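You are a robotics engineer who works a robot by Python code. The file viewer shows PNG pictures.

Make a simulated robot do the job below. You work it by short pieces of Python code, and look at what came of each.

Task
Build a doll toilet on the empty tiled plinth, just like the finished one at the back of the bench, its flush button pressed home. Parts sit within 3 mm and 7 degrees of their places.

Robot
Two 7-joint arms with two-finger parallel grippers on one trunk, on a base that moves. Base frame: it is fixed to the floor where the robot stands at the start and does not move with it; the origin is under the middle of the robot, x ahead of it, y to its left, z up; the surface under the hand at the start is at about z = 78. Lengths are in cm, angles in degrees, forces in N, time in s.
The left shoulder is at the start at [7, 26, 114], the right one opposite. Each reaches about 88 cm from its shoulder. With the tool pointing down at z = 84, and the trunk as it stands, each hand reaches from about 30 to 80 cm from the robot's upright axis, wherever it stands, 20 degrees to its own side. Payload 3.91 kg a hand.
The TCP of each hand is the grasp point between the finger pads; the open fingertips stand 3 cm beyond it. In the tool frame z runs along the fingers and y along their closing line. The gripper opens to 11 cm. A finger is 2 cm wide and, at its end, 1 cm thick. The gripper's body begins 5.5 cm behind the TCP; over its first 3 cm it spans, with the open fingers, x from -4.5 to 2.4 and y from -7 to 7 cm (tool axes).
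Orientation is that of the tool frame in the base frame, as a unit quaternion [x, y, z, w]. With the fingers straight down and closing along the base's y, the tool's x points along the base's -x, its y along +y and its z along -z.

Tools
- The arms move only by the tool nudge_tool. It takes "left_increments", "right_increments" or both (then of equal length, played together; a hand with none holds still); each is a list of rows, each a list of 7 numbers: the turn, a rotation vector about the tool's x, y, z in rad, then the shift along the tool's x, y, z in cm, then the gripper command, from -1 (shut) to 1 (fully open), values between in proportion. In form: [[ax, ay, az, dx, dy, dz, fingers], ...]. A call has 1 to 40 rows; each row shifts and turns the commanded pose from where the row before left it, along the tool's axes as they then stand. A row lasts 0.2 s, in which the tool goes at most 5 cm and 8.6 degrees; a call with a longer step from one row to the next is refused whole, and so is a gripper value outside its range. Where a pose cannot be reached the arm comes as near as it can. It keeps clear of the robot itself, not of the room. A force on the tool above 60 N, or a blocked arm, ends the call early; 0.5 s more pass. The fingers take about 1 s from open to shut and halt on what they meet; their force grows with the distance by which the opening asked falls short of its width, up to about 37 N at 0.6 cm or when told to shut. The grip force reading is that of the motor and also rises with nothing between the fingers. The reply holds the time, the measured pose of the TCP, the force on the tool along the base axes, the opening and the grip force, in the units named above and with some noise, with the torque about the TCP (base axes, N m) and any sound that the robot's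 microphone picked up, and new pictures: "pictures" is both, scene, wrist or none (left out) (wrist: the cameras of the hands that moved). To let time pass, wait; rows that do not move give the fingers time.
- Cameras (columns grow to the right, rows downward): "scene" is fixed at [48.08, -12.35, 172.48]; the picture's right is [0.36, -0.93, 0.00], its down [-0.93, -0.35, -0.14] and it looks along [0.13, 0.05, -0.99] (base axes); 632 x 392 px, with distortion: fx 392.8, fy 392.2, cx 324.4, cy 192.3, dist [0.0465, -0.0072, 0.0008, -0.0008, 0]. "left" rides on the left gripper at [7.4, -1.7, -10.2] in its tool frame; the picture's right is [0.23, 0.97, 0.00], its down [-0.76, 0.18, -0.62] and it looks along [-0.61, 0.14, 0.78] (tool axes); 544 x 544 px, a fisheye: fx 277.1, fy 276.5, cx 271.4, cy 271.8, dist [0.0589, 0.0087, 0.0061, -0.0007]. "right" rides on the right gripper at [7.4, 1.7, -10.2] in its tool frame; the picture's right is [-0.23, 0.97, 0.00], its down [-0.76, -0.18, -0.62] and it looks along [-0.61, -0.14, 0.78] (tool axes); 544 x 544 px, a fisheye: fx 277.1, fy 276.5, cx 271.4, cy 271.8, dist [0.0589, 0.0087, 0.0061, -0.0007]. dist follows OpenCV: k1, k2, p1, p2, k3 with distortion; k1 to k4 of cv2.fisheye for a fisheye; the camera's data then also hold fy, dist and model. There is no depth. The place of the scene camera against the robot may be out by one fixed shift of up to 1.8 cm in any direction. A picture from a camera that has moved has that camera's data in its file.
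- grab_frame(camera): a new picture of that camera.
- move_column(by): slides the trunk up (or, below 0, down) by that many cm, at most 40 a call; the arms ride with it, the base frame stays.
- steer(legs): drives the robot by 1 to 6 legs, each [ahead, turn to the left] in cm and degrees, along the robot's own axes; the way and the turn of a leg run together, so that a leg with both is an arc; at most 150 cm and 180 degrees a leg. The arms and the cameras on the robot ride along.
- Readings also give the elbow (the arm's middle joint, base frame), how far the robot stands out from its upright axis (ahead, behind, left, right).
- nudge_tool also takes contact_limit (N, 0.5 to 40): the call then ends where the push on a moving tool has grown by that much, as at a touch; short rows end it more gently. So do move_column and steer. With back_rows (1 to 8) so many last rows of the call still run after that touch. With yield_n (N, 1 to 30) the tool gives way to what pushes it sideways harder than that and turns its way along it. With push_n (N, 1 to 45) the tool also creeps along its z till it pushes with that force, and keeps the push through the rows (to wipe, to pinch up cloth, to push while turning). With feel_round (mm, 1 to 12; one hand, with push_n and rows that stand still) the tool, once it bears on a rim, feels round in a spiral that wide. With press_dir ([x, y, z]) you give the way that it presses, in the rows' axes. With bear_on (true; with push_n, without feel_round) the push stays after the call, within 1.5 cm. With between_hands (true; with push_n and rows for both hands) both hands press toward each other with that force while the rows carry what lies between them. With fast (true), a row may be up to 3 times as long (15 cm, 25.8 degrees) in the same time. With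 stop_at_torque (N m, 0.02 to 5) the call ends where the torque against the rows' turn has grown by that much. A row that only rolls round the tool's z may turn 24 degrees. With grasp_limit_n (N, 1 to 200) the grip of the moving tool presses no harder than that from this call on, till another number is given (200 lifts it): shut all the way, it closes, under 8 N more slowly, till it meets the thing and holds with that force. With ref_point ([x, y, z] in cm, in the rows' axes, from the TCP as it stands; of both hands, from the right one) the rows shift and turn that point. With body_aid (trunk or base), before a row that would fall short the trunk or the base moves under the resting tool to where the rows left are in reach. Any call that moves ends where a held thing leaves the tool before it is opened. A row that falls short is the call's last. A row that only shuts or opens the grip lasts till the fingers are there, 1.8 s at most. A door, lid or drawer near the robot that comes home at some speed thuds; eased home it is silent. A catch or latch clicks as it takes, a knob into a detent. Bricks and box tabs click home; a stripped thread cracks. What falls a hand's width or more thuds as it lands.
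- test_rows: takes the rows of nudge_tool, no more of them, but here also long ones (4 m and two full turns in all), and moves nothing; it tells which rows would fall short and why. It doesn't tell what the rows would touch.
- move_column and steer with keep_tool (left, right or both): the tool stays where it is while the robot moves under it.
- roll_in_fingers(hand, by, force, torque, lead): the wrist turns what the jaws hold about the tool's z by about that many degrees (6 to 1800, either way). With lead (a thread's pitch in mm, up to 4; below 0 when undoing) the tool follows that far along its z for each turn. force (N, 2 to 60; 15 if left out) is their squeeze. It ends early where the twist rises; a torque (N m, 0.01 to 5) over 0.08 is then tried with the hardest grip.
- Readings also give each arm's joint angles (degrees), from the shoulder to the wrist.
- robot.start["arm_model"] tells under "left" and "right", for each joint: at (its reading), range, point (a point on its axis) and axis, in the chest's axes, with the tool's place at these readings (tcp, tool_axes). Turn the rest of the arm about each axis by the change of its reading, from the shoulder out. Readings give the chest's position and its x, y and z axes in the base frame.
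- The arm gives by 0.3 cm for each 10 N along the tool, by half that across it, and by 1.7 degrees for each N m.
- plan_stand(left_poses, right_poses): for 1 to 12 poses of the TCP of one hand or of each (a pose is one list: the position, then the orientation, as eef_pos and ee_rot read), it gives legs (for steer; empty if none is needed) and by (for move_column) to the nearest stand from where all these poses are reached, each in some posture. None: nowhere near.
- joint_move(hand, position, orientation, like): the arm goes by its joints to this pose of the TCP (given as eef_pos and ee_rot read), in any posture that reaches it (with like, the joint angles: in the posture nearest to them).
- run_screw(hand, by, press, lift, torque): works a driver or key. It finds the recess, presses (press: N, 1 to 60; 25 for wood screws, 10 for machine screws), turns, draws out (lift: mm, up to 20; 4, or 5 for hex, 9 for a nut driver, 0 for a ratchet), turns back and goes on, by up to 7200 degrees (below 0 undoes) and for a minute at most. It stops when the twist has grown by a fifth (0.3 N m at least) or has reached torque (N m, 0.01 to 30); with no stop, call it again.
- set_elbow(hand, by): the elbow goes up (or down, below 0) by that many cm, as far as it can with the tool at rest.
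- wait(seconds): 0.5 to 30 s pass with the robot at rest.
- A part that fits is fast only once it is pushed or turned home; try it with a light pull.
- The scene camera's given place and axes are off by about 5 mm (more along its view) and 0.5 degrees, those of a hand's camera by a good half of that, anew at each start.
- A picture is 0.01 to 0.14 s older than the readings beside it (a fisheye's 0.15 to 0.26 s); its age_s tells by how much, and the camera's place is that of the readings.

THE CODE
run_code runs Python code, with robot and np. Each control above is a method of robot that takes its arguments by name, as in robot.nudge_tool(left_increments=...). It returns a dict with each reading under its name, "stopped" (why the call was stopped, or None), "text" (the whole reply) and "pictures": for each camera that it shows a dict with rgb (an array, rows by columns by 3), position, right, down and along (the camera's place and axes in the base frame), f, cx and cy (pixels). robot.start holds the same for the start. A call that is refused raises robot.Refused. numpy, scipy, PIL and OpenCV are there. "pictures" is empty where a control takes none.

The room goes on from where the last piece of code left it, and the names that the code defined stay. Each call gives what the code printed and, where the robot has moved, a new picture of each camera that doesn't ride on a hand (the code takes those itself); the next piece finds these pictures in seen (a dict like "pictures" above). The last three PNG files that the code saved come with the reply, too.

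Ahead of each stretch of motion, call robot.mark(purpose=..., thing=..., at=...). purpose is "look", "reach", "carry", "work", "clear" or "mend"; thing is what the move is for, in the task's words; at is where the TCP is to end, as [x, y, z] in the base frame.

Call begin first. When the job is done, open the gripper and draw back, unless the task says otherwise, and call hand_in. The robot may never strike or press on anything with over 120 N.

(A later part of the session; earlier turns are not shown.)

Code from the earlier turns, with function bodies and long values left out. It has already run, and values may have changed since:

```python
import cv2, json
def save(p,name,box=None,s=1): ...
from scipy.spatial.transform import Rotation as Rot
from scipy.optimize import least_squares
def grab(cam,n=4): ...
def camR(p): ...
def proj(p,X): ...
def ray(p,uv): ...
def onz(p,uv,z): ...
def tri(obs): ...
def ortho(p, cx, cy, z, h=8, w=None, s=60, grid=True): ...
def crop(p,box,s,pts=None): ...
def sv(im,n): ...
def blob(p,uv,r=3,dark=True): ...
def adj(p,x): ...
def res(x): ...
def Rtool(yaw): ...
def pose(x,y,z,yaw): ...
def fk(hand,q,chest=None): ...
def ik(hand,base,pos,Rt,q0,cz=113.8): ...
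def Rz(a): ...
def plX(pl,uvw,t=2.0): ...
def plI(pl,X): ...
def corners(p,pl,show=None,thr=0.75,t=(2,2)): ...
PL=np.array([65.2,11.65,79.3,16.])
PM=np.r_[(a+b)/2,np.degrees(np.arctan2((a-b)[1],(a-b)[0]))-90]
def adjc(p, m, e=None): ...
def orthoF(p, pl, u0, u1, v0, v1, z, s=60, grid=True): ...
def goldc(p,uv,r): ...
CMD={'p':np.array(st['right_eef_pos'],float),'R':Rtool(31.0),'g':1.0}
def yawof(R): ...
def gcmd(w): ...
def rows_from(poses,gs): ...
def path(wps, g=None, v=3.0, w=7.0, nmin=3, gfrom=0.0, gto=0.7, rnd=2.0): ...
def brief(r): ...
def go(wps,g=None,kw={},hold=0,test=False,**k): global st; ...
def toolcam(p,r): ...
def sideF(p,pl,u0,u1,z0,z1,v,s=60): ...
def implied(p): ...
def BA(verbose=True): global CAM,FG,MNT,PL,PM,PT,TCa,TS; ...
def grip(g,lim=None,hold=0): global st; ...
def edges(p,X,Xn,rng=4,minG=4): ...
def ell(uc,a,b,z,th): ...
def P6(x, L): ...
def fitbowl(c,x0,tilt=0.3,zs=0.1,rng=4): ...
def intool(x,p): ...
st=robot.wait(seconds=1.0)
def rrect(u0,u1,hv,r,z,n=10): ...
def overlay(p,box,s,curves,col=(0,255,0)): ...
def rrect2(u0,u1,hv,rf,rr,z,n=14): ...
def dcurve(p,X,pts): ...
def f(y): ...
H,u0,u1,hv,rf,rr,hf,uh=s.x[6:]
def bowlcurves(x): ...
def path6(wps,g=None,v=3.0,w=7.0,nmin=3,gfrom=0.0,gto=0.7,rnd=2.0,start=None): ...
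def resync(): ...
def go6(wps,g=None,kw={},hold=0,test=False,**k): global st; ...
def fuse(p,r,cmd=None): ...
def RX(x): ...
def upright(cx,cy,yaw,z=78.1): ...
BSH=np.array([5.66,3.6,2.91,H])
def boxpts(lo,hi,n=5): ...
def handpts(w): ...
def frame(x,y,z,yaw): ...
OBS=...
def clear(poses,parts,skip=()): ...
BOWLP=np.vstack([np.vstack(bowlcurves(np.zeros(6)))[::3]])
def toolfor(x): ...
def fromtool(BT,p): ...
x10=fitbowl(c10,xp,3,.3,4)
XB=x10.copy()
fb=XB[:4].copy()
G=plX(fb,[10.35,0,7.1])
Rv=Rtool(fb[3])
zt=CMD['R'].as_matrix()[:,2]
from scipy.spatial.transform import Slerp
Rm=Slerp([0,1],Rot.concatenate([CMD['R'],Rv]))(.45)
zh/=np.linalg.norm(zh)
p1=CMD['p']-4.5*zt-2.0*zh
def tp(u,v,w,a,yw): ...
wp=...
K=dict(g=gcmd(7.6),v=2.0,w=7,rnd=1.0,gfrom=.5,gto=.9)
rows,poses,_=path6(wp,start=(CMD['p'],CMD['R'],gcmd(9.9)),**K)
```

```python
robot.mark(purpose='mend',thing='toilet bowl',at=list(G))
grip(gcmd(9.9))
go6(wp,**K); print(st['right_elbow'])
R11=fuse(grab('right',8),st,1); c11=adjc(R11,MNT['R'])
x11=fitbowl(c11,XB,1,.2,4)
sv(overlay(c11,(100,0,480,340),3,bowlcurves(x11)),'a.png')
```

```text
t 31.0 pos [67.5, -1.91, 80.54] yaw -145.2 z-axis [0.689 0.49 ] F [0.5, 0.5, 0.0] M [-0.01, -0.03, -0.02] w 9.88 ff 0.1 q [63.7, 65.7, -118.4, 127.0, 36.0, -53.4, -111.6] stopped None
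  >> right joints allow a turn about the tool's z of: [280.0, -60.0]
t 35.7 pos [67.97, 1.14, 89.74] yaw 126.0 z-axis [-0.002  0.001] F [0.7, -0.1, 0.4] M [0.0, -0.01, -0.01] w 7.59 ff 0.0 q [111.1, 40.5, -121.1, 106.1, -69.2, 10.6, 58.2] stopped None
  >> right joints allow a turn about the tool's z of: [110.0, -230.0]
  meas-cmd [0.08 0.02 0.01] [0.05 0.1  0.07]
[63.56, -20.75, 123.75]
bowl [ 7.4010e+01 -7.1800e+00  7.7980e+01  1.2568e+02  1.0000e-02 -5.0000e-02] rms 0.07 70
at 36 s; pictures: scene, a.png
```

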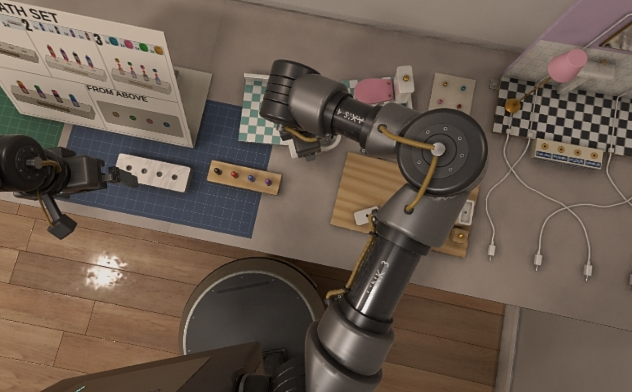

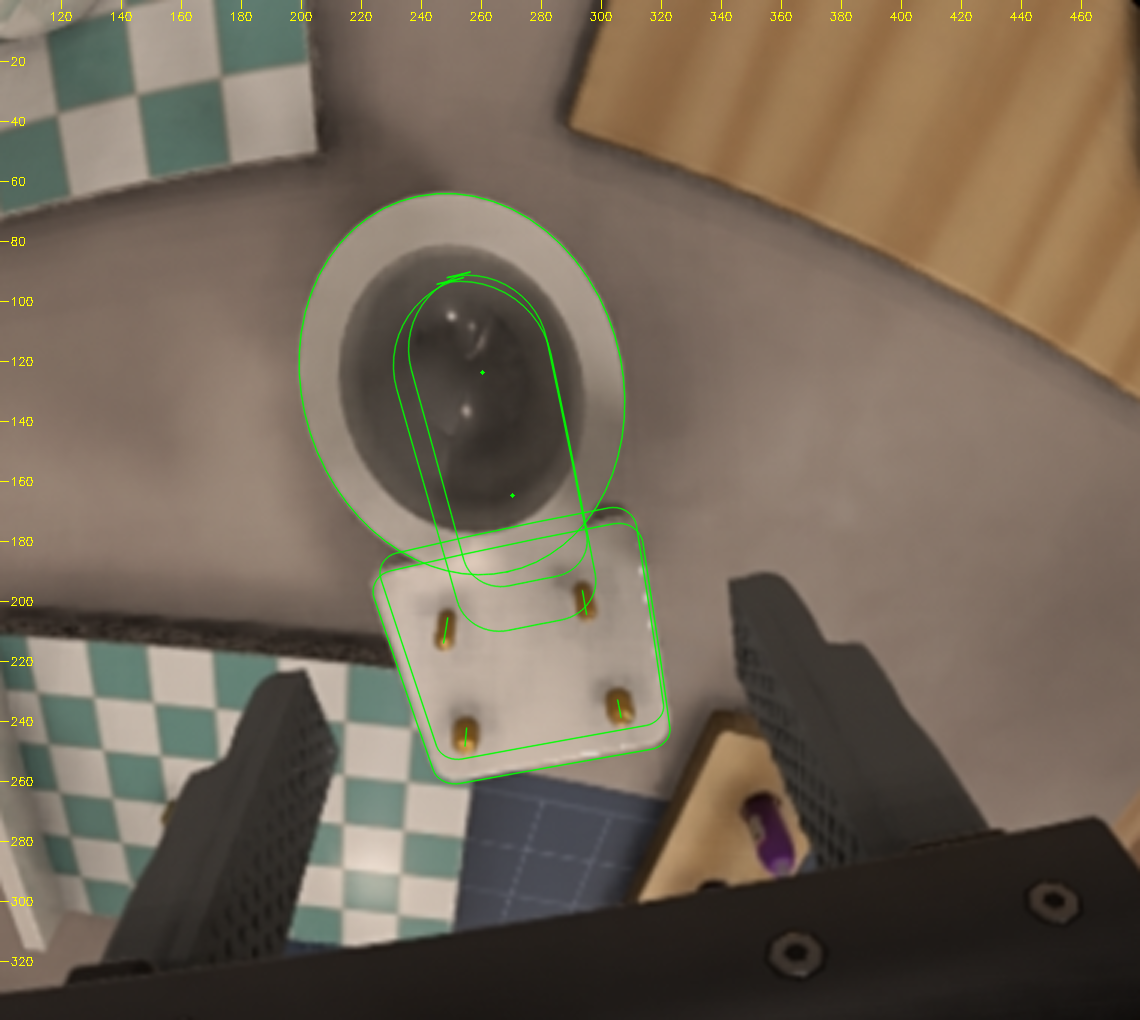

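```python
def aim(p,R,pic):
    # desired pose in the picture's frame -> commanded pose
    return CMD['p']+(np.asarray(p)-pic['tp']), (R*pic['tR'].inv())*CMD['R']
fb=x11[:4].copy(); G=plX(fb,[10.35,0,7.0])
robot.mark(purpose='reach',thing='toilet bowl',at=list(G))
go6([aim(G,Rtool(fb[3]),R11)],g=gcmd(6.8),v=1.6,gto=1)
grip(-1,28,hold=2)
R12=fuse(grab('right',8),st,1); c12=adjc(R12,MNT['R'])
x12=fitbowl(c12,x11,1,.2,5)
BT=intool(x12,R12); print(BT[0].round(2),BT[1].as_matrix().round(3))
sv(overlay(c12,(100,0,480,340),3,bowlcurves(x12)),'a.png')
for k in [k for k in OBS if k.startswith('b_')]: del OBS[k]
held=BT[1].apply(BOWLP)+BT[0]
pT,RT=toolfor(np.r_[PL,0,0]); print(pT,yawof(RT))
zc=pT[2]+1.6
wp=[(np.r_[CMD['p'][:2],zc-.2],CMD['R']),(np.r_[pT[:2],zc],RT)]
rows,poses,_=path6(wp,v=1.8,w=5.5,rnd=.8)
clear(poses,handpts(5.6)|{'bowl':held}); print(len(rows),robot.test_rows(right_increments=rows)['text'])
```

```text
t 37.2 pos [68.0, 1.14, 85.07] yaw 125.6 z-axis [-0.003 -0.001] F [-0.5, 0.0, -0.3] M [-0.01, -0.01, -0.03] w 6.83 ff 0.1 q [105.1, 40.0, -121.7, 104.0, -66.1, 6.2, 57.5] stopped None
  >> right joints allow a turn about the tool's z of: [110.0, -230.0]
  meas-cmd [ 0.08 -0.09  0.08] [ 0.01  0.18 -0.05]
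t 39.2 pos [67.99, 1.23, 84.94] yaw 125.6 z-axis [-0.004  0.002] F [0.6, 0.4, -0.7] M [0.01, 0.0, 0.0] w 5.58 ff 25.6 q [105.0, 40.0, -121.6, 104.0, -66.1, 6.2, 57.6] stopped None
  >> right joints allow a turn about the tool's z of: [110.0, -230.0]
bowl [ 73.93  -7.18  77.98 125.63  -0.27   0.23] rms 0.1 68
[1.03e+01 1.00e-02 6.97e+00] [[-1.     0.001  0.003]
 [ 0.001  1.    -0.002]
 [-0.003 -0.002 -1.   ]]
[75.35923356 13.97998375 86.28531914] 15.18832733105302
{('bowl', 'bench'): (0.29, 0), ('bowl', 'pegs'): (0.66, 18), ('bowl', 'plinth'): (1.45, 7)}
25 every row is in reach
at 39 s; pictures: scene, a.png
```

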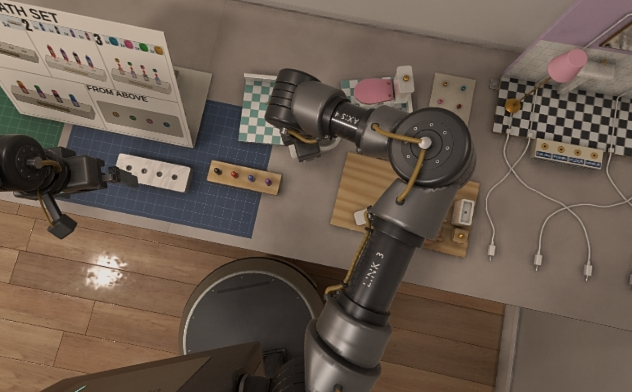

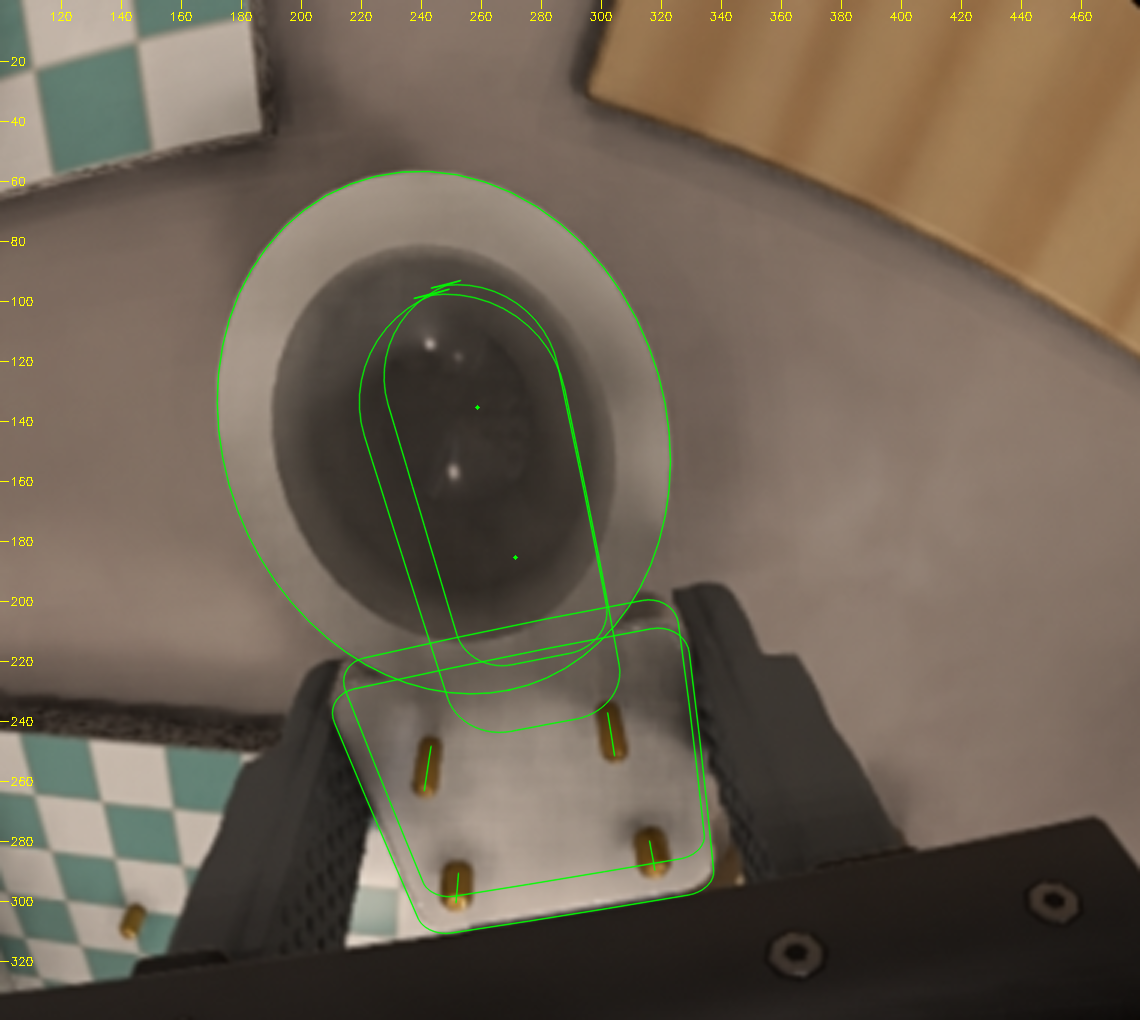

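```python
robot.mark(purpose='carry',thing='toilet bowl',at=list(pT))
go6(wp,v=1.8,w=5.5,rnd=.8,hold=2)
R13=fuse(grab('right',8),st,1); c13=adjc(R13,MNT['R']); L13=grab('left',8)
save(R13,'r.png',None,2); sv(crop(L13,(0,150,130,290),7),'l.png')
```

```text
t 44.7 pos [75.34, 14.03, 88.03] yaw 15.4 z-axis [-0.004  0.001] F [0.4, 0.1, -2.1] M [0.04, -0.06, -0.01] w 5.58 ff 25.6 q [99.0, 19.0, -113.0, 63.3, -75.7, 16.7, 150.3] stopped None
  >> right joints allow a turn about the tool's z of: [20.0, -340.0]
  meas-cmd [-0.02  0.05  0.14] [0.25 0.13 0.21]
at 45 s; pictures: scene, r.png, l.png
```

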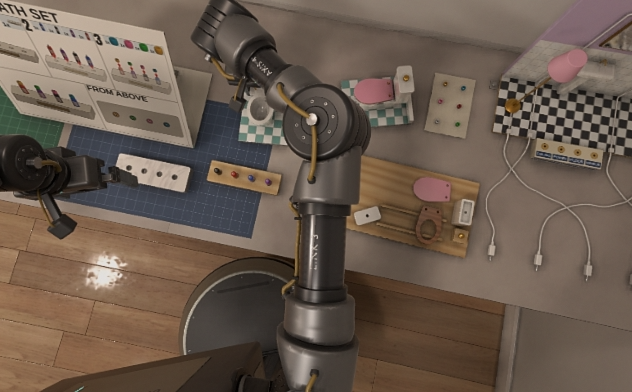

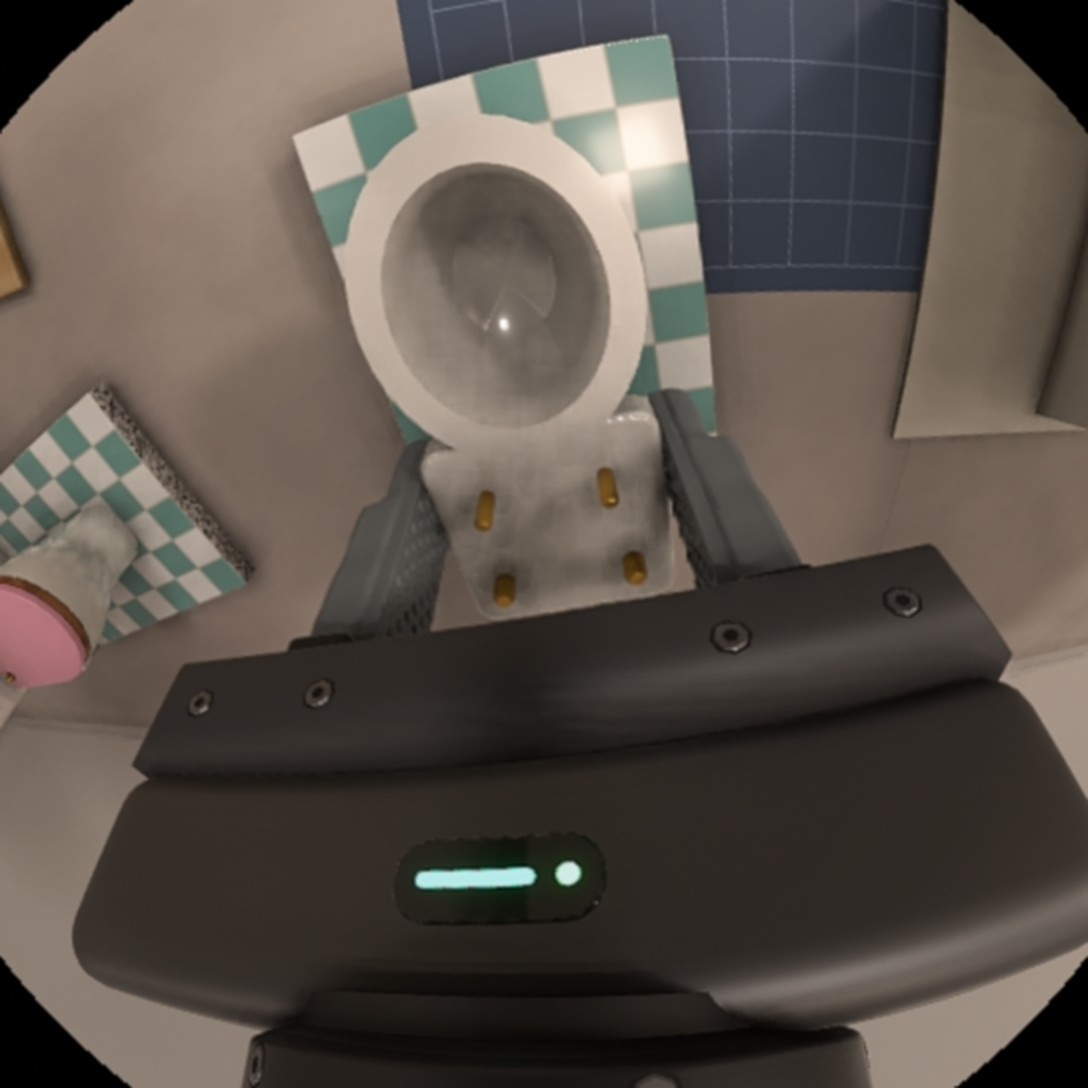

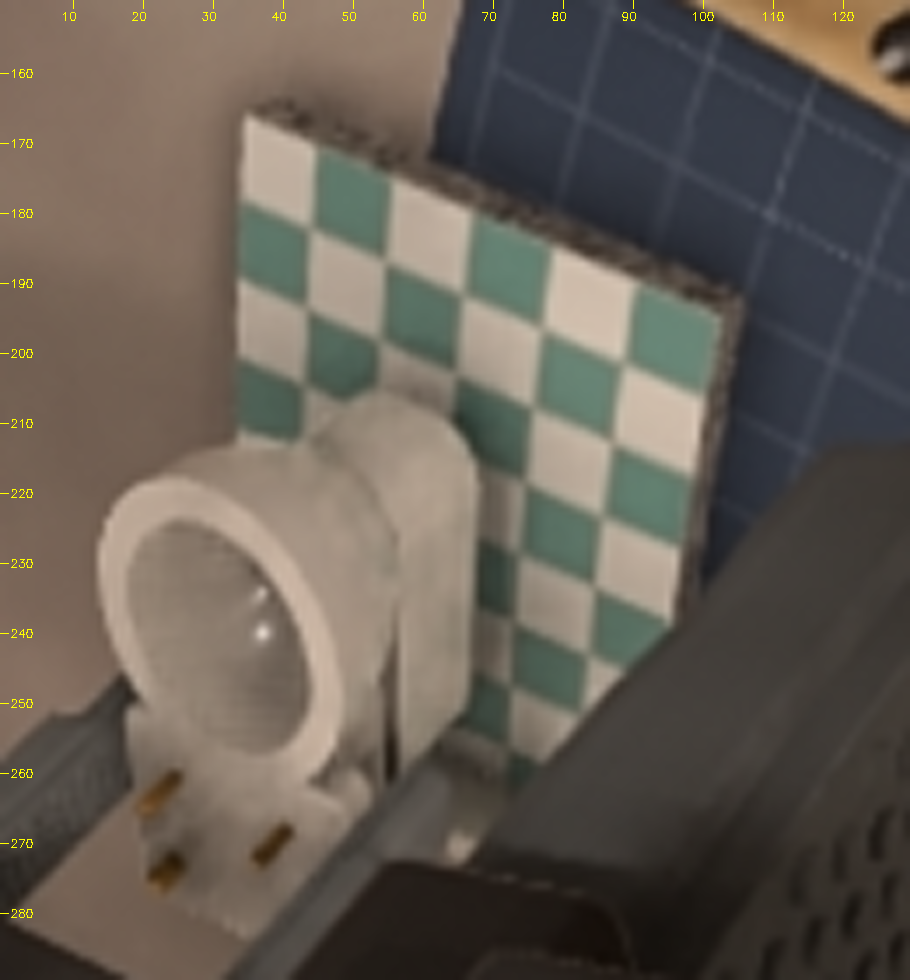

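```python
def hullmask(p,sets,pad=5):
    m=np.zeros(p['rgb'].shape[:2],np.uint8)
    for X in sets:
        uv=proj(p,X).astype(np.float32); cv2.fillConvexPoly(m,cv2.convexHull(uv).astype(np.int32),1)
    return cv2.dilate(m,np.ones((2*pad+1,2*pad+1),np.uint8))
def handmask(p,w):
    S=[]
    for s in(-1,1):
        S.append(boxpts([-1.1,min(s*w/2,s*(w/2+1.3)),0],[1.1,max(s*w/2,s*(w/2+1.3)),3.1]));S.append(boxpts([-1.2,min(s*w/2,s*(w/2+2)),-5.5],[1.2,max(s*w/2,s*(w/2+2)),1]))
    m=hullmask(TCa,S,3)
    poly=np.array([[0,345],[90,325],[470,268],[544,268],[544,544],[0,544]],np.int32); cv2.fillPoly(m,[poly],1)
    return m
def tilesegs():
    S=[]; t=np.linspace(.35,1.65,5)
    for i in range(0,8):
        for j in range(-3,3):
            S.append((np.c_[np.full(5,2.*i),2*j+t,np.zeros(5)],np.array([.1,0,0]),i==0))
    for i in range(0,7):
        for j in range(-3,4):
            S.append((np.c_[2*i+t,np.full(5,2.*j),np.zeros(5)],np.array([0,.1,0]),abs(j)==3))
    return S
def localize(c,mask,useM=True,rng=3.5,show=False):
    x=np.zeros(6); ckm=corners(c,PM,thr=.93) if useM else {}
    for it in range(3):
        cc=adjc(c,np.zeros(6),x); X=[];U=[];N=[]
        for Lp,n,outer in tilesegs():
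            W=plX(PL,Lp); uv=proj(cc,W)
            if uv.min()<6 or uv.max()>537: continue
            e,nn,ok=edges(cc,W,plX(PL,Lp+n),rng if it==0 else 2.2,6)
            ok&=mask[np.round(uv[:,1]).astype(int),np.round(uv[:,0]).astype(int)]==0
            if outer and (cc['position']-W[0])@(W[2]-plX(PL,[8,0,0]) if n[0] else W[2]-plX(PL,[Lp[2,0],0,0]))>0 and False: continue
            X+=list(W[ok]);U+=list(e[ok]);N+=list(nn[ok])
        X,U,N=map(np.array,(X,U,N))
        def f(y):
            cc=adjc(c,np.zeros(6),y); r=[((proj(cc,X)-U)*N).sum(1)/.4,y[:3]/.12,y[3:]/.15]
            if ckm: r.append((proj(cc,plX(PM,np.c_[np.array(list(ckm))*2.,np.zeros(len(ckm))]))-np.array([v[0] for v in ckm.values()])).ravel()/.4)
            return np.concatenate(r)
        s=least_squares(f,x,loss='soft_l1'); x=s.x
    print('localize',x.round(2),'n',len(X),len(ckm),'med',np.median(np.abs(s.fun[:len(X)])*.4).round(2))
    cc=adjc(c,np.zeros(6),x); cc['edgepts']=U
    dR=Rot.from_rotvec(np.radians(x[3:])); cc['tR']=dR*c['tR']; cc['tp']=cc['position']-cc['tR'].apply(TCa['position'])
    return cc
xp=fromtool(BT,R13)
mask=hullmask(c13,[P6(xp,ell(*BSH,np.linspace(0,6.3,50))),P6(xp,rrect(8.7,14.2,2.8,.5,H))],3)|handmask(c13,5.6)
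k13=localize(c13,mask)
x13=fitbowl(k13,fromtool(BT,k13),.4,.1,4)
def rel(x,pl=None):
    pl=PL if pl is None else pl
    return plI(pl,P6(x,[[6.3,0,0],[9.7,0,0],[9.97,0,H]])).round(3),round(x[3]-pl[3],2)
print(rel(x13)); print(rel(fromtool(BT,k13)))
sv(crop(k13,(120,0,400,320),3,k13['edgepts']),'a.png')
l13=CAM['L5']|{'rgb':L13['rgb']}
sv(overlay(l13,(0,185,100,290),9,bowlcurves(x13)+[plX(PL,[[u,0,0],[u,0,.88]]) for u in(6.3,9.7)]+[plX(PL,[[u,-6,0],[u,6,0]]) for u in (0,2,4)]+[plX(PL,[[0,v,0],[15,v,0]]) for v in (4,6)]),'b.png')
```

```text
localize [-0.   -0.03  0.01  0.09  0.25  0.14] n 144 13 med 0.12
bowl [65.35 11.25 81.07 15.55  0.28  0.27] rms 0.41 62
(array([[6.248, 0.03 , 1.696],
       [9.648, 0.048, 1.679],
       [9.949, 0.019, 8.225]]), np.float64(0.3))
(array([[6.249, 0.041, 1.687],
       [9.649, 0.057, 1.671],
       [9.951, 0.02 , 8.216]]), np.float64(0.28))
at 45 s; pictures: a.png, b.png
```

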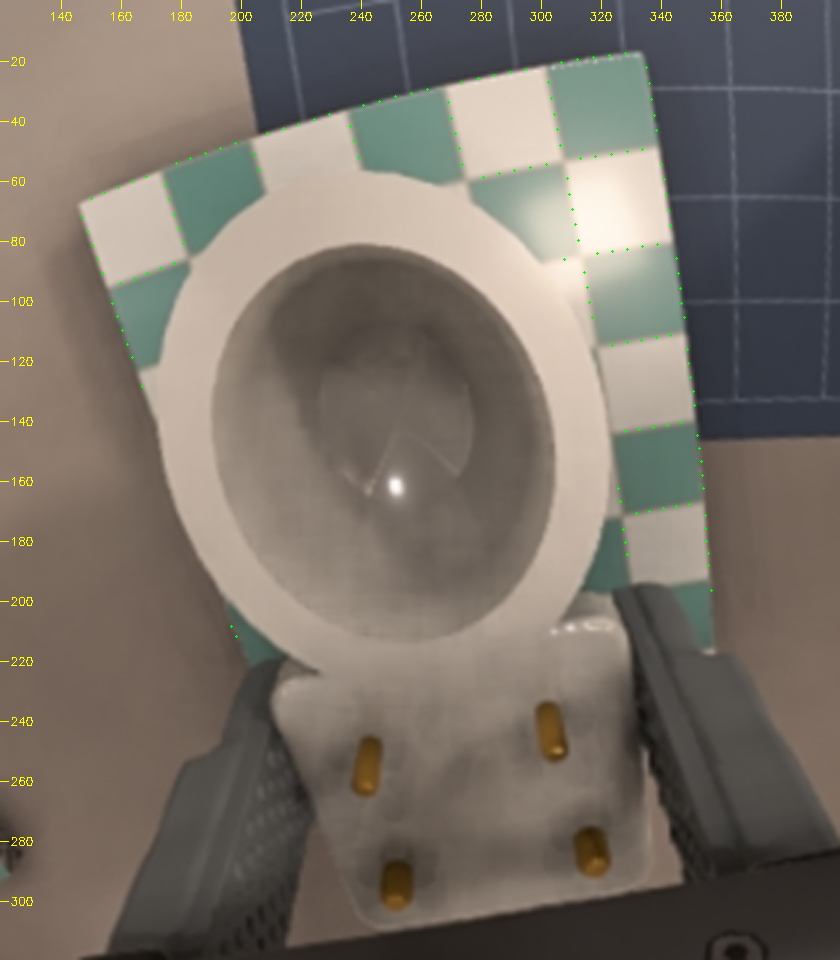

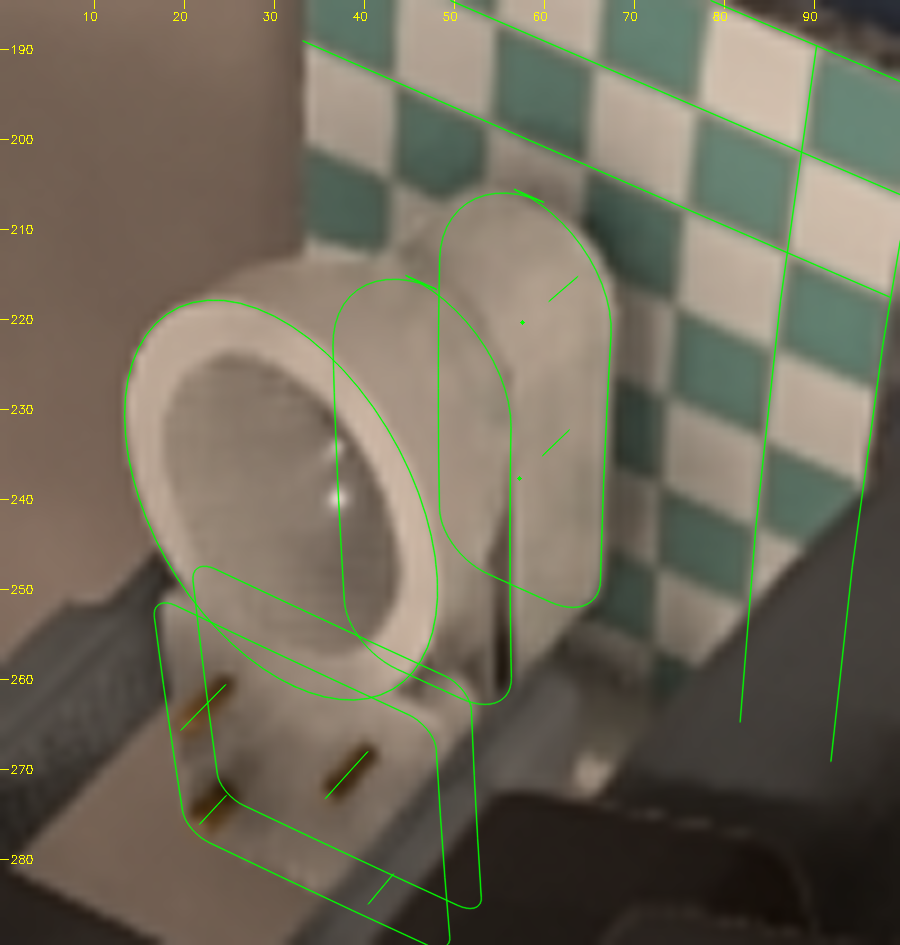

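```python
BT=intool(x13,k13)
def at(w,du=0,dv=0,pl=None): 
    pl=PL if pl is None else pl
    return np.r_[plX(pl,[du,dv,w]),pl[3],0,0]
wp=[aim(*toolfor(at(1.1)),k13),aim(*toolfor(at(-.2)),k13)]
go6(wp,kw={'contact_limit':6},v=.22,rnd=.1,hold=0)
R14=fuse(grab('right',8),st); c14=adjc(R14,MNT['R']); L14=grab('left',8)
k14=localize(c14,mask); x14=fitbowl(k14,fromtool(BT,k14),.4,.1,4); print(rel(x14))
sv(overlay(CAM['L5']|{'rgb':L14['rgb']},(0,185,100,290),9,bowlcurves(at(0))),'b.png')
```

```text
t 47.7 pos [75.56, 14.03, 86.43] yaw 15.2 z-axis [ 0.001 -0.008] F [0.7, 0.2, -1.3] M [0.06, -0.04, 0.01] w 5.58 ff 25.9 q [97.3, 18.5, -113.2, 62.2, -75.0, 15.7, 150.4] stopped stopped in row 12 (right hand): the force on the tool changed by as much as was asked; the commanded pose now lies on the row's line, as far along as the tool got
  >> right joints allow a turn about the tool's z of: [20.0, -340.0]
  >> stopped in row 12 (right hand): the force on the tool changed by as much as was asked; the commanded pose now lies on the row's line, as far along as the tool got
  meas-cmd [0.18 0.06 0.42] [-0.1   0.16  0.28]
localize [-0.06 -0.07 -0.    0.11  0.28  0.03] n 169 13 med 0.13
bowl [65.43 11.28 79.49 15.11  0.12 -0.2 ] rms 0.23 65
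(array([[ 6.329, -0.015,  0.128],
       [ 9.729, -0.023,  0.12 ],
       [10.014, -0.   ,  6.667]]), np.float64(-0.14))
at 48 s; pictures: scene, b.png
```

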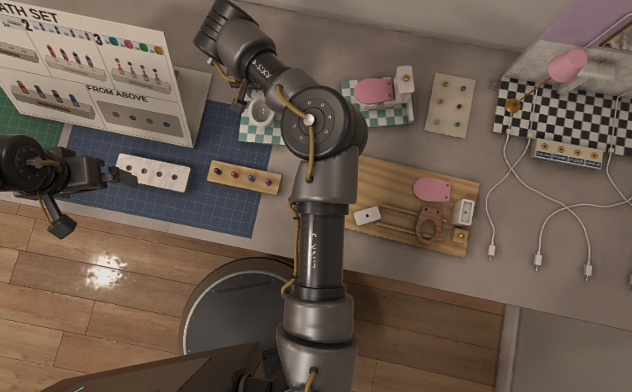

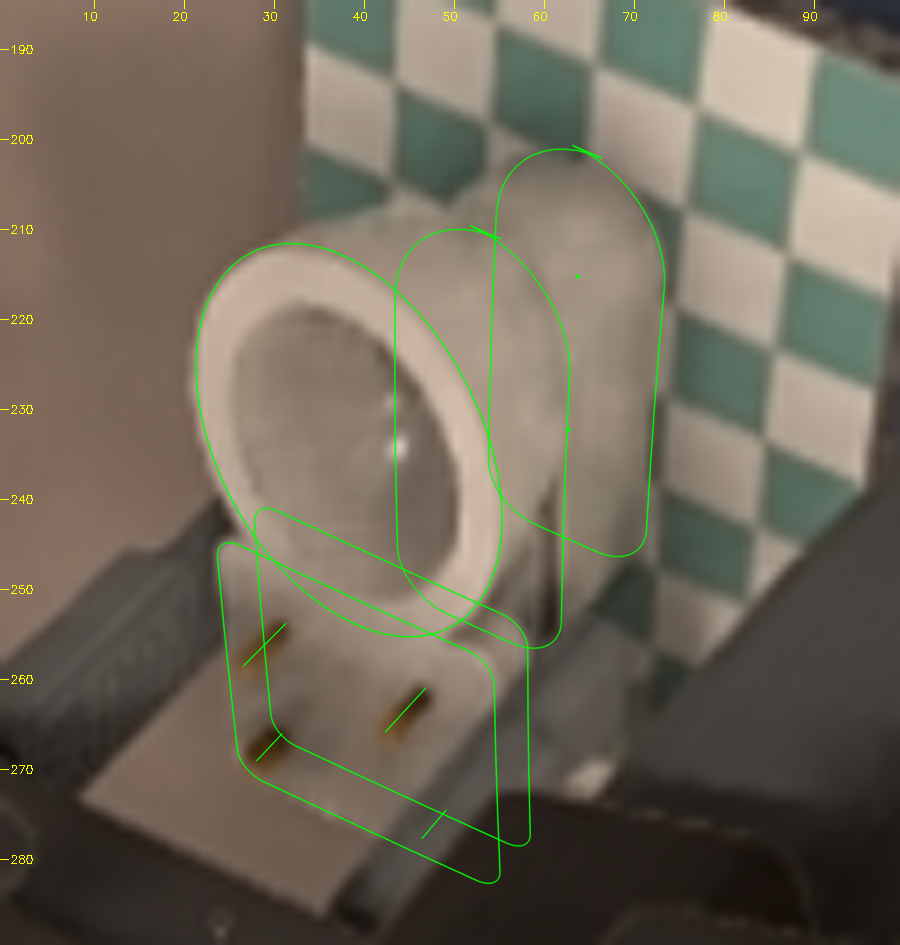

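```python
robot.mark(purpose='work',thing='toilet bowl',at=list(CMD['p']-[0,0,.1]))
def press(n,rows=5,**kw):
    global st
    st=robot.nudge_tool(right_increments=[[0,0,0,0,0,0,CMD['g']]]*rows,push_n=n,**kw); brief(st); resync(); return st
press(12,6)
R15=fuse(grab('right',8),st); c15=adjc(R15,MNT['R']); L15=grab('left',8)
k15=localize(c15,mask); x15=fitbowl(k15,fromtool(BT,k15),.4,.1,4); print(rel(x15))
sv(overlay(CAM['L5']|{'rgb':L15['rgb']},(0,185,100,290),9,bowlcurves(at(0))),'b.png')
```

```text
t 49.1 pos [75.54, 14.0, 86.42] yaw 14.9 z-axis [ 0.003 -0.006] F [2.4, -0.7, 8.4] M [0.04, 0.04, 0.04] w 5.58 ff 25.2 q [97.2, 18.7, -113.0, 62.4, -74.8, 15.4, 150.4] stopped None
  >> right joints allow a turn about the tool's z of: [20.0, -340.0]
localize [-0.06  0.01  0.05  0.2   0.22  0.1 ] n 171 13 med 0.13
bowl [ 6.543e+01  1.128e+01  7.942e+01  1.506e+01 -1.400e-01 -1.000e-02] rms 0.09 66
(array([[ 6.328, -0.013,  0.095],
       [ 9.728, -0.025,  0.104],
       [ 9.982, -0.025,  6.651]]), np.float64(-0.19))
at 49 s; pictures: scene, b.png
```

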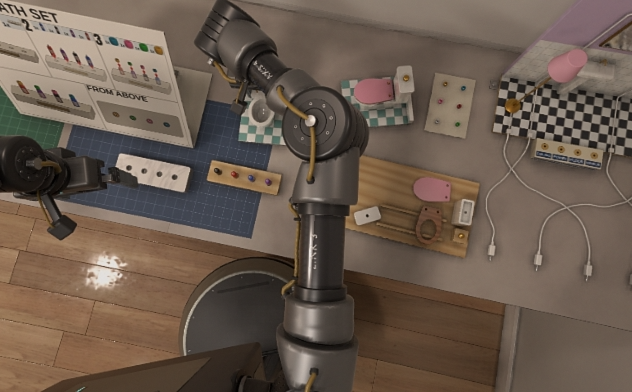

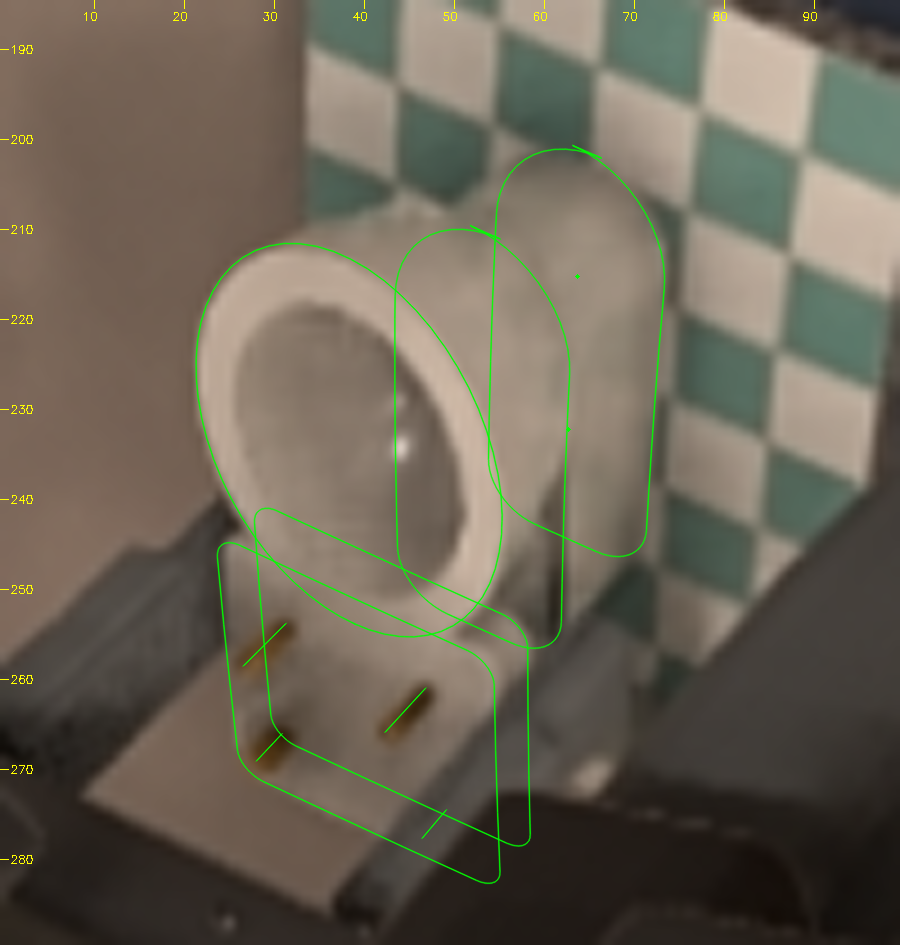

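```python
robot.mark(purpose='clear',thing='toilet bowl',at=list(CMD['p']+[0,0,5]))
def frame2(a,b,z):
    # a: left hole, b: right hole
    d=a-b; yw=np.degrees(np.arctan2(d[1],d[0]))-90
    return np.r_[(a[:2]+b[:2])/2-9.97*np.array([np.cos(np.radians(yw)),np.sin(np.radians(yw))]),z,yw]
FS=frame2(PT['seatA'],PT['seatB'],79.95); FL=frame2(PT['pinkF'],PT['pinkN'],79.1); print(FS,FL)
sv(np.hstack([orthoF(CAM[c],FS,0,13,-9,5,0,44) for c in('S0','R0')]),'a.png')
sv(np.hstack([orthoF(CAM[c],FL,0,15,-7,6,0,44) for c in('S0','R0')]),'b.png')
go6([(CMD['p']+[0,0,.05],CMD['R'])],g=gcmd(7.0),nmin=3,gto=.7,hold=2)
R16=fuse(grab('right',8),st,1); c16=adjc(R16,MNT['R'])
k16=localize(c16,mask|handmask(c16,7.0)); x16=fitbowl(k16,x15,.4,.1,4); print(rel(x16), st['right_grip_width'])
```

```text
[ 54.50487312 -32.94917903  79.95         8.3030512 ] [ 67.6419587  -23.78425376  79.1        -76.10246606]
t 50.7 pos [75.25, 13.96, 85.85] yaw 15.1 z-axis [ 0.003 -0.006] F [0.1, 0.5, -0.6] M [0.04, -0.02, 0.01] w 6.97 ff 0.0 q [96.8, 18.9, -112.7, 62.9, -74.6, 14.8, 150.7] stopped None
  >> right joints allow a turn about the tool's z of: [20.0, -340.0]
  meas-cmd [-0.23  0.06 -0.56] [-0.08 -0.03  0.17]
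localize [-0.05  0.05 -0.12  0.11  0.27  0.05] n 165 13 med 0.15
bowl [ 6.543e+01  1.126e+01  7.943e+01  1.506e+01 -2.000e-02 -4.000e-02] rms 0.32 63
(array([[ 6.322, -0.038,  0.091],
       [ 9.722, -0.05 ,  0.092],
       [ 9.99 , -0.046,  6.639]]), np.float64(-0.2)) 6.97
at 51 s; pictures: scene, a.png, b.png
```

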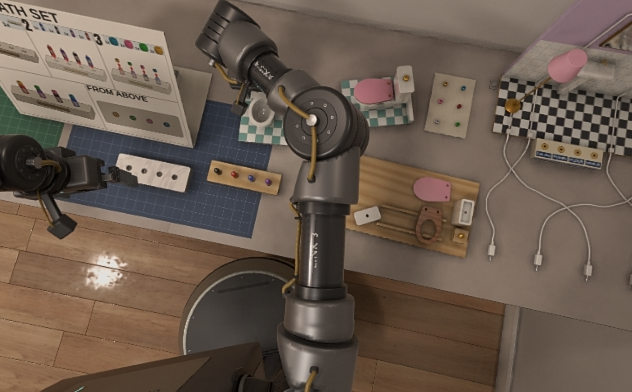

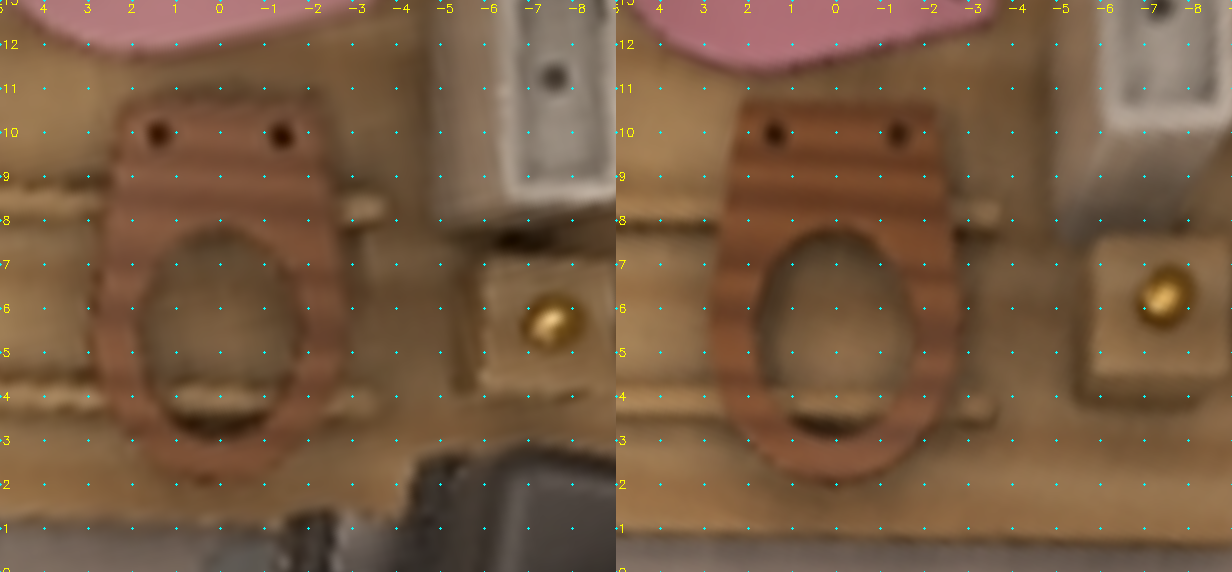

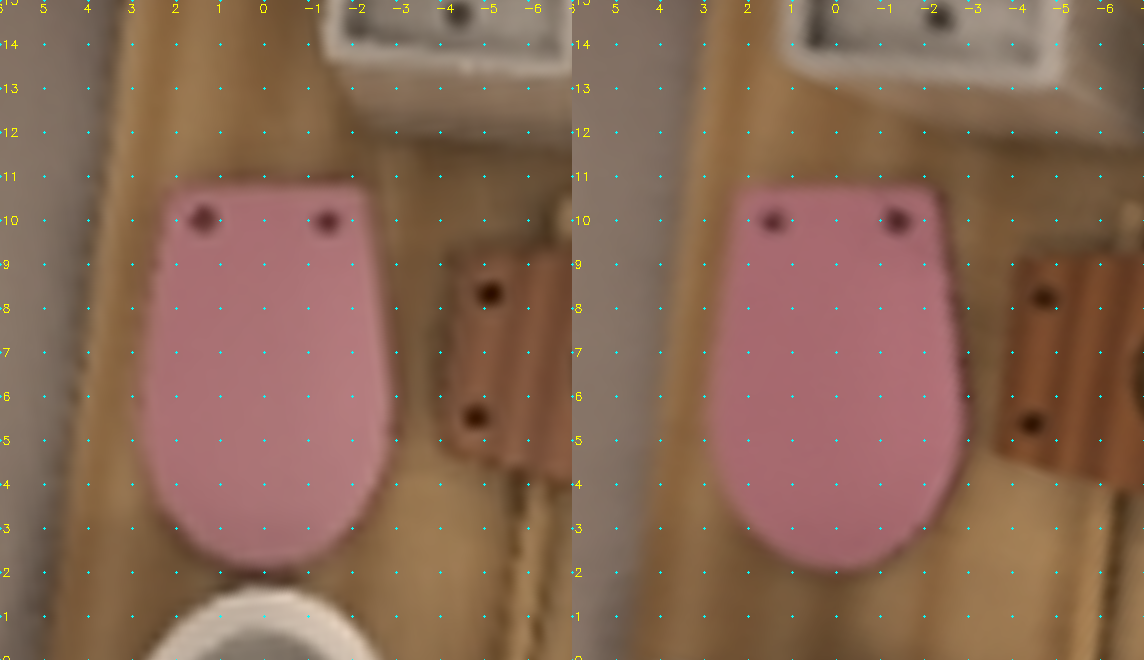

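```python
resync()
FB=np.r_[(x15[:3]+x16[:3])/2,15.06]
OBS['bowl']=(FB,[2,-2.95,0],[14.2,2.95,H]); OBS['pins']=(FB,[9.7,-2,0],[13,2,H+1.2])
OBS['tank']=(frame(66.06,-37.81,78.6,10),[-2.8,-1.45,0],[2.8,1.45,5.4]); OBS['block']=(frame(61.06,-39.15,78.6,7),[-1.6,-1.6,0],[1.6,1.6,3.1])
G=plX(FS,[5.7,0,0]); print(G)
robot.mark(purpose='reach',thing='toilet seat',at=[G[0],G[1],82.5])
wp=[(CMD['p']+[0,0,5.8],CMD['R']),(np.r_[G[:2]+[1,4],91],Rtool(FS[3])),(np.r_[G[:2],86.5],Rtool(FS[3]))]
K=dict(v=3.6,rnd=1.5)
rows,poses,_=path6(wp,**K); clear(poses,handpts(7.0)); t=robot.test_rows(right_increments=rows)['text']; print(len(rows),t)
if t.startswith('every'):
    go6(wp,hold=1,**K)
    R17=fuse(grab('right',8),st,1); c17=adjc(R17,MNT['R']); save(R17,'r.png',None,2)
```

```text
[ 60.14512629 -32.12604832  79.95      ]
{('fing', 'bowl'): (0.44, 1), ('fing', 'tank'): (1.34, 18), ('fing', 'pins'): (1.39, 1)}
19 right hand would fall short: row 15, 16, 17, 18 (row 15: joint 3, 5 at its end (1 is at the shoulder); short by 2.1 cm and 0.0 degrees; another posture of the arm reaches the last pose; with body_aid the robot looks for a place from which the rows are in reach)
at 51 s; pictures: scene
```

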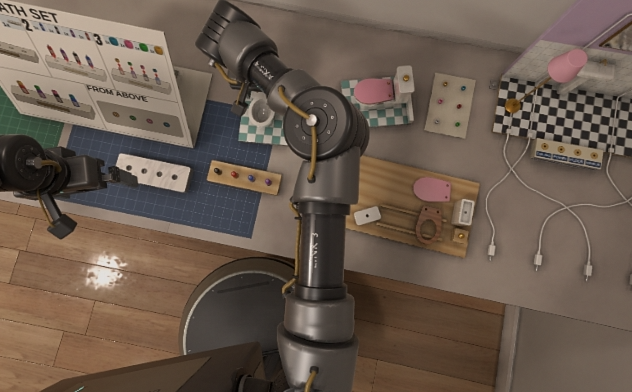

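```python
def trial(wp,dz=0,v=12,w=25):
    wp=[(np.array(p,float)-[0,0,dz],Rtool(y)) for *p,y in wp]
    rows,poses,_=path6(wp,v=v,w=w,rnd=0)
    t=robot.test_rows(right_increments=rows[:40])['text']; return len(rows),t[:170]
for dz in (0,4,8,12):
    print('dz',dz)
    print(' seat',trial([(75.2,14,91.6,15),(66,-12,88.5,11),(60.1,-32.1,86.5,8.3),(60.1,-32.1,82.5,8.3)],dz,5,10))
    print(' lid ',trial([(75.2,14,91.6,15),(70,-12,88.5,60),(69,-29.3,86.5,104),(69,-29.3,81.7,104),(69,-29.3,86.5,104),(70,-5,90,150),(71,12.8,91,195)],dz,5,12))
    print(' tank',trial([(75.2,14,91.6,15),(70,-12,90,60),(66,-37.8,90,100),(66,-37.8,84.5,100),(66,-37.8,90,100),(72,-5,95,50),(77.8,14.6,95,15)],dz,5,12))
    print(' btn ',trial([(77.8,14.6,98,15),(68,-12,90,10),(61,-39.1,88,7),(61,-39.1,83.8,7)],dz,5,12))
```

```text
dz 0
 seat (15, 'right hand would fall short: row 12, 13 (row 12: joint 3, 5 at its end (1 is at the shoulder); short by 3.4 cm and 0.0 degrees; another posture of the arm reaches the las')
 lid  (24, 'every row is in reach')
 tank (28, 'right hand would fall short: row 12, 13, 25, 26, 27, 28 (row 12: joint 3, 5 at its end (1 is at the shoulder); short by 4.0 cm and 6.0 degrees; another posture of the arm')
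 btn  (18, 'right hand would fall short: row 13, 14, 15, 16 (row 13: joint 3, 5 at its end (1 is at the shoulder); short by 0.7 cm and 0.0 degrees; another posture of the arm reaches')
dz 4
 seat (14, 'every row is in reach')
 lid  (23, 'every row is in reach')
 tank (27, 'right hand would fall short: row 12, 25, 26, 27 (row 12: joint 3, 5 at its end (1 is at the shoulder); short by 4.8 cm and 7.0 degrees; another posture of the arm reaches')
 btn  (18, 'every row is in reach')
dz 8
 seat (15, 'every row is in reach')
 lid  (24, 'every row is in reach')
 tank (28, 'every row is in reach')
 btn  (17, 'every row is in reach')
dz 12
 seat (15, 'every row is in reach')
 lid  (24, 'every row is in reach')
 tank (28, 'every row is in reach')
 btn  (16, 'every row is in reach')
at 51 s; pictures: scene
```

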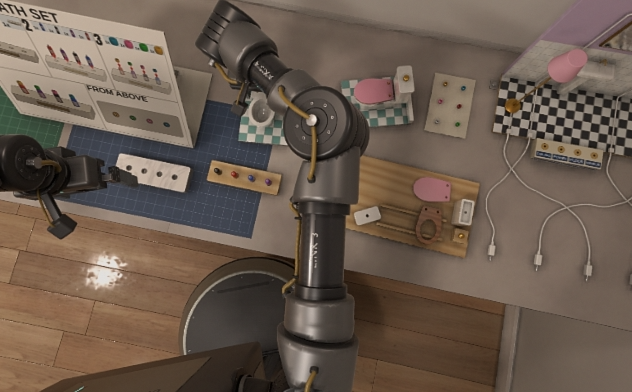

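```python
print(trial([(75.2,14,91.6,15),(71,12.8,88.5,15),(77.8,14.6,92,15),(77.8,14.6,90,15),(77.8,14.6,100,15)],10,5,12))
robot.mark(purpose='clear',thing='toilet bowl',at=list(CMD['p']+[0,0,10]))
st=robot.move_column(by=10); brief(st); resync()
R17=fuse(grab('right',8),st); c17=adjc(R17,MNT['R']); L17=grab('left',6)
save(R17,'r.png',None,2)
wp=[(np.r_[G[:2]+[1,4],91],Rtool(FS[3])),(np.r_[G[:2],86.5],Rtool(FS[3]))]
rows,poses,_=path6(wp,**K); clear(poses,handpts(7.0)); t=robot.test_rows(right_increments=rows)['text']; print(len(rows),t)
```

```text
(9, 'every row is in reach')
t 52.5 pos [75.34, 13.97, 95.79] yaw 15.1 z-axis [ 0.001 -0.006] F [-0.1, 0.8, 0.1] M [-0.02, 0.01, -0.04] w 6.97 ff 0.1 q [96.7, 18.9, -112.8, 62.8, -74.5, 14.8, 150.7] stopped None
{('fing', 'tank'): (1.34, 17)}
18 every row is in reach
at 53 s; pictures: scene, r.png
```

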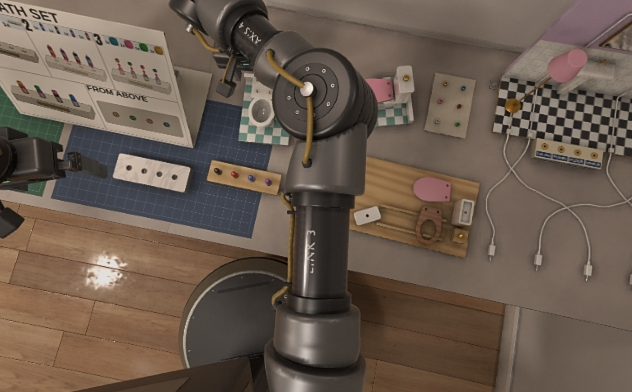

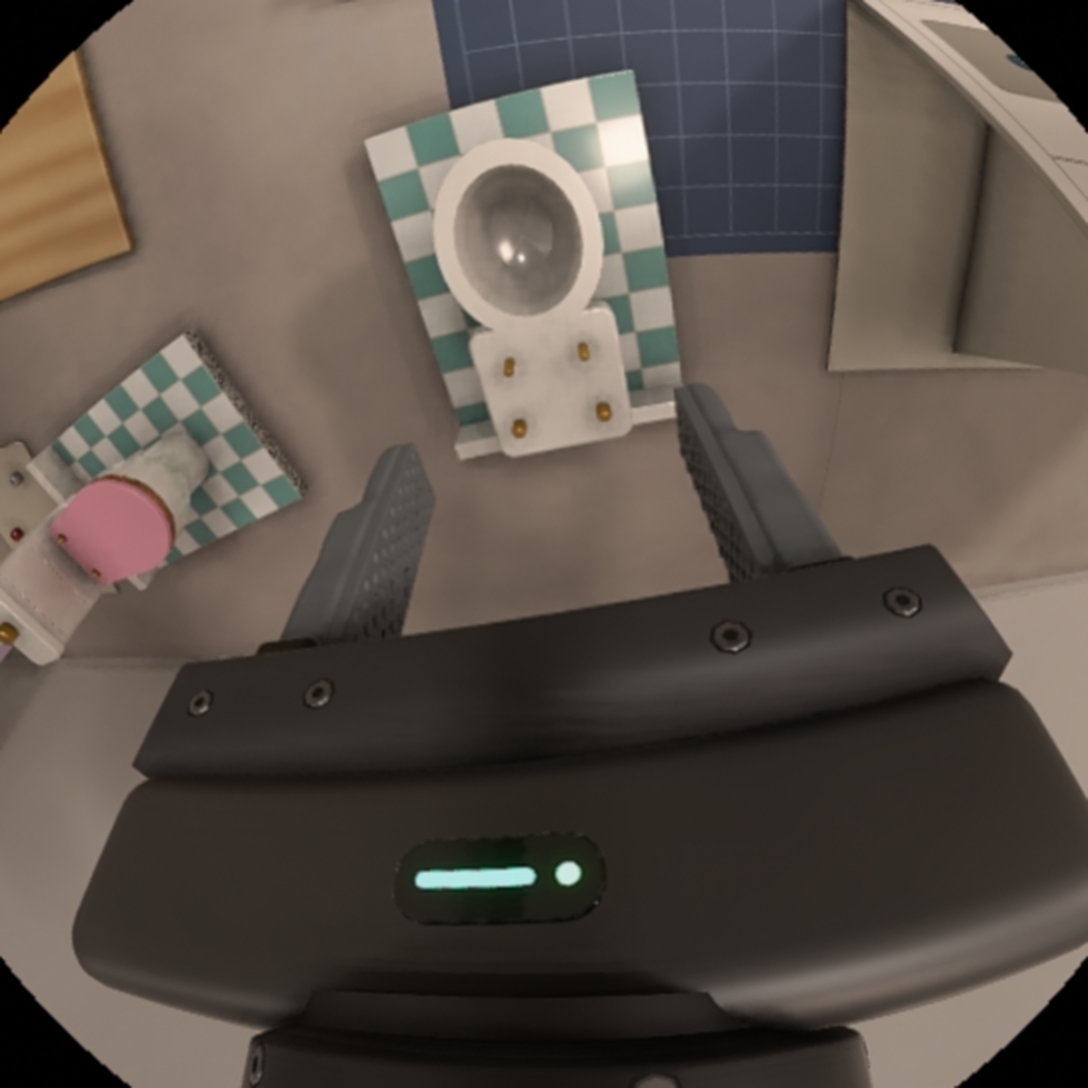

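```python
robot.mark(purpose='reach',thing='toilet seat',at=[G[0],G[1],82.5])
go6(wp,hold=1,**K)
R18=fuse(grab('right',8),st); c18=adjc(R18,MNT['R']); save(R18,'r.png',None,2)
sv(orthoF(c18,FS,0,13,-9,5,0,70),'a.png')
```

```text
t 56.5 pos [60.23, -32.18, 86.54] yaw 8.4 z-axis [ 0.004 -0.002] F [0.7, -1.3, 0.0] M [-0.01, -0.03, 0.02] w 6.97 ff 0.1 q [94.1, 93.2, -120.8, 115.8, -65.7, -11.8, 132.9] stopped None
  >> right joints allow a turn about the tool's z of: [40.0, -300.0]
  meas-cmd [ 0.08 -0.05  0.04] [-0.1  -0.24  0.07]
at 57 s; pictures: scene, r.png, a.png
```

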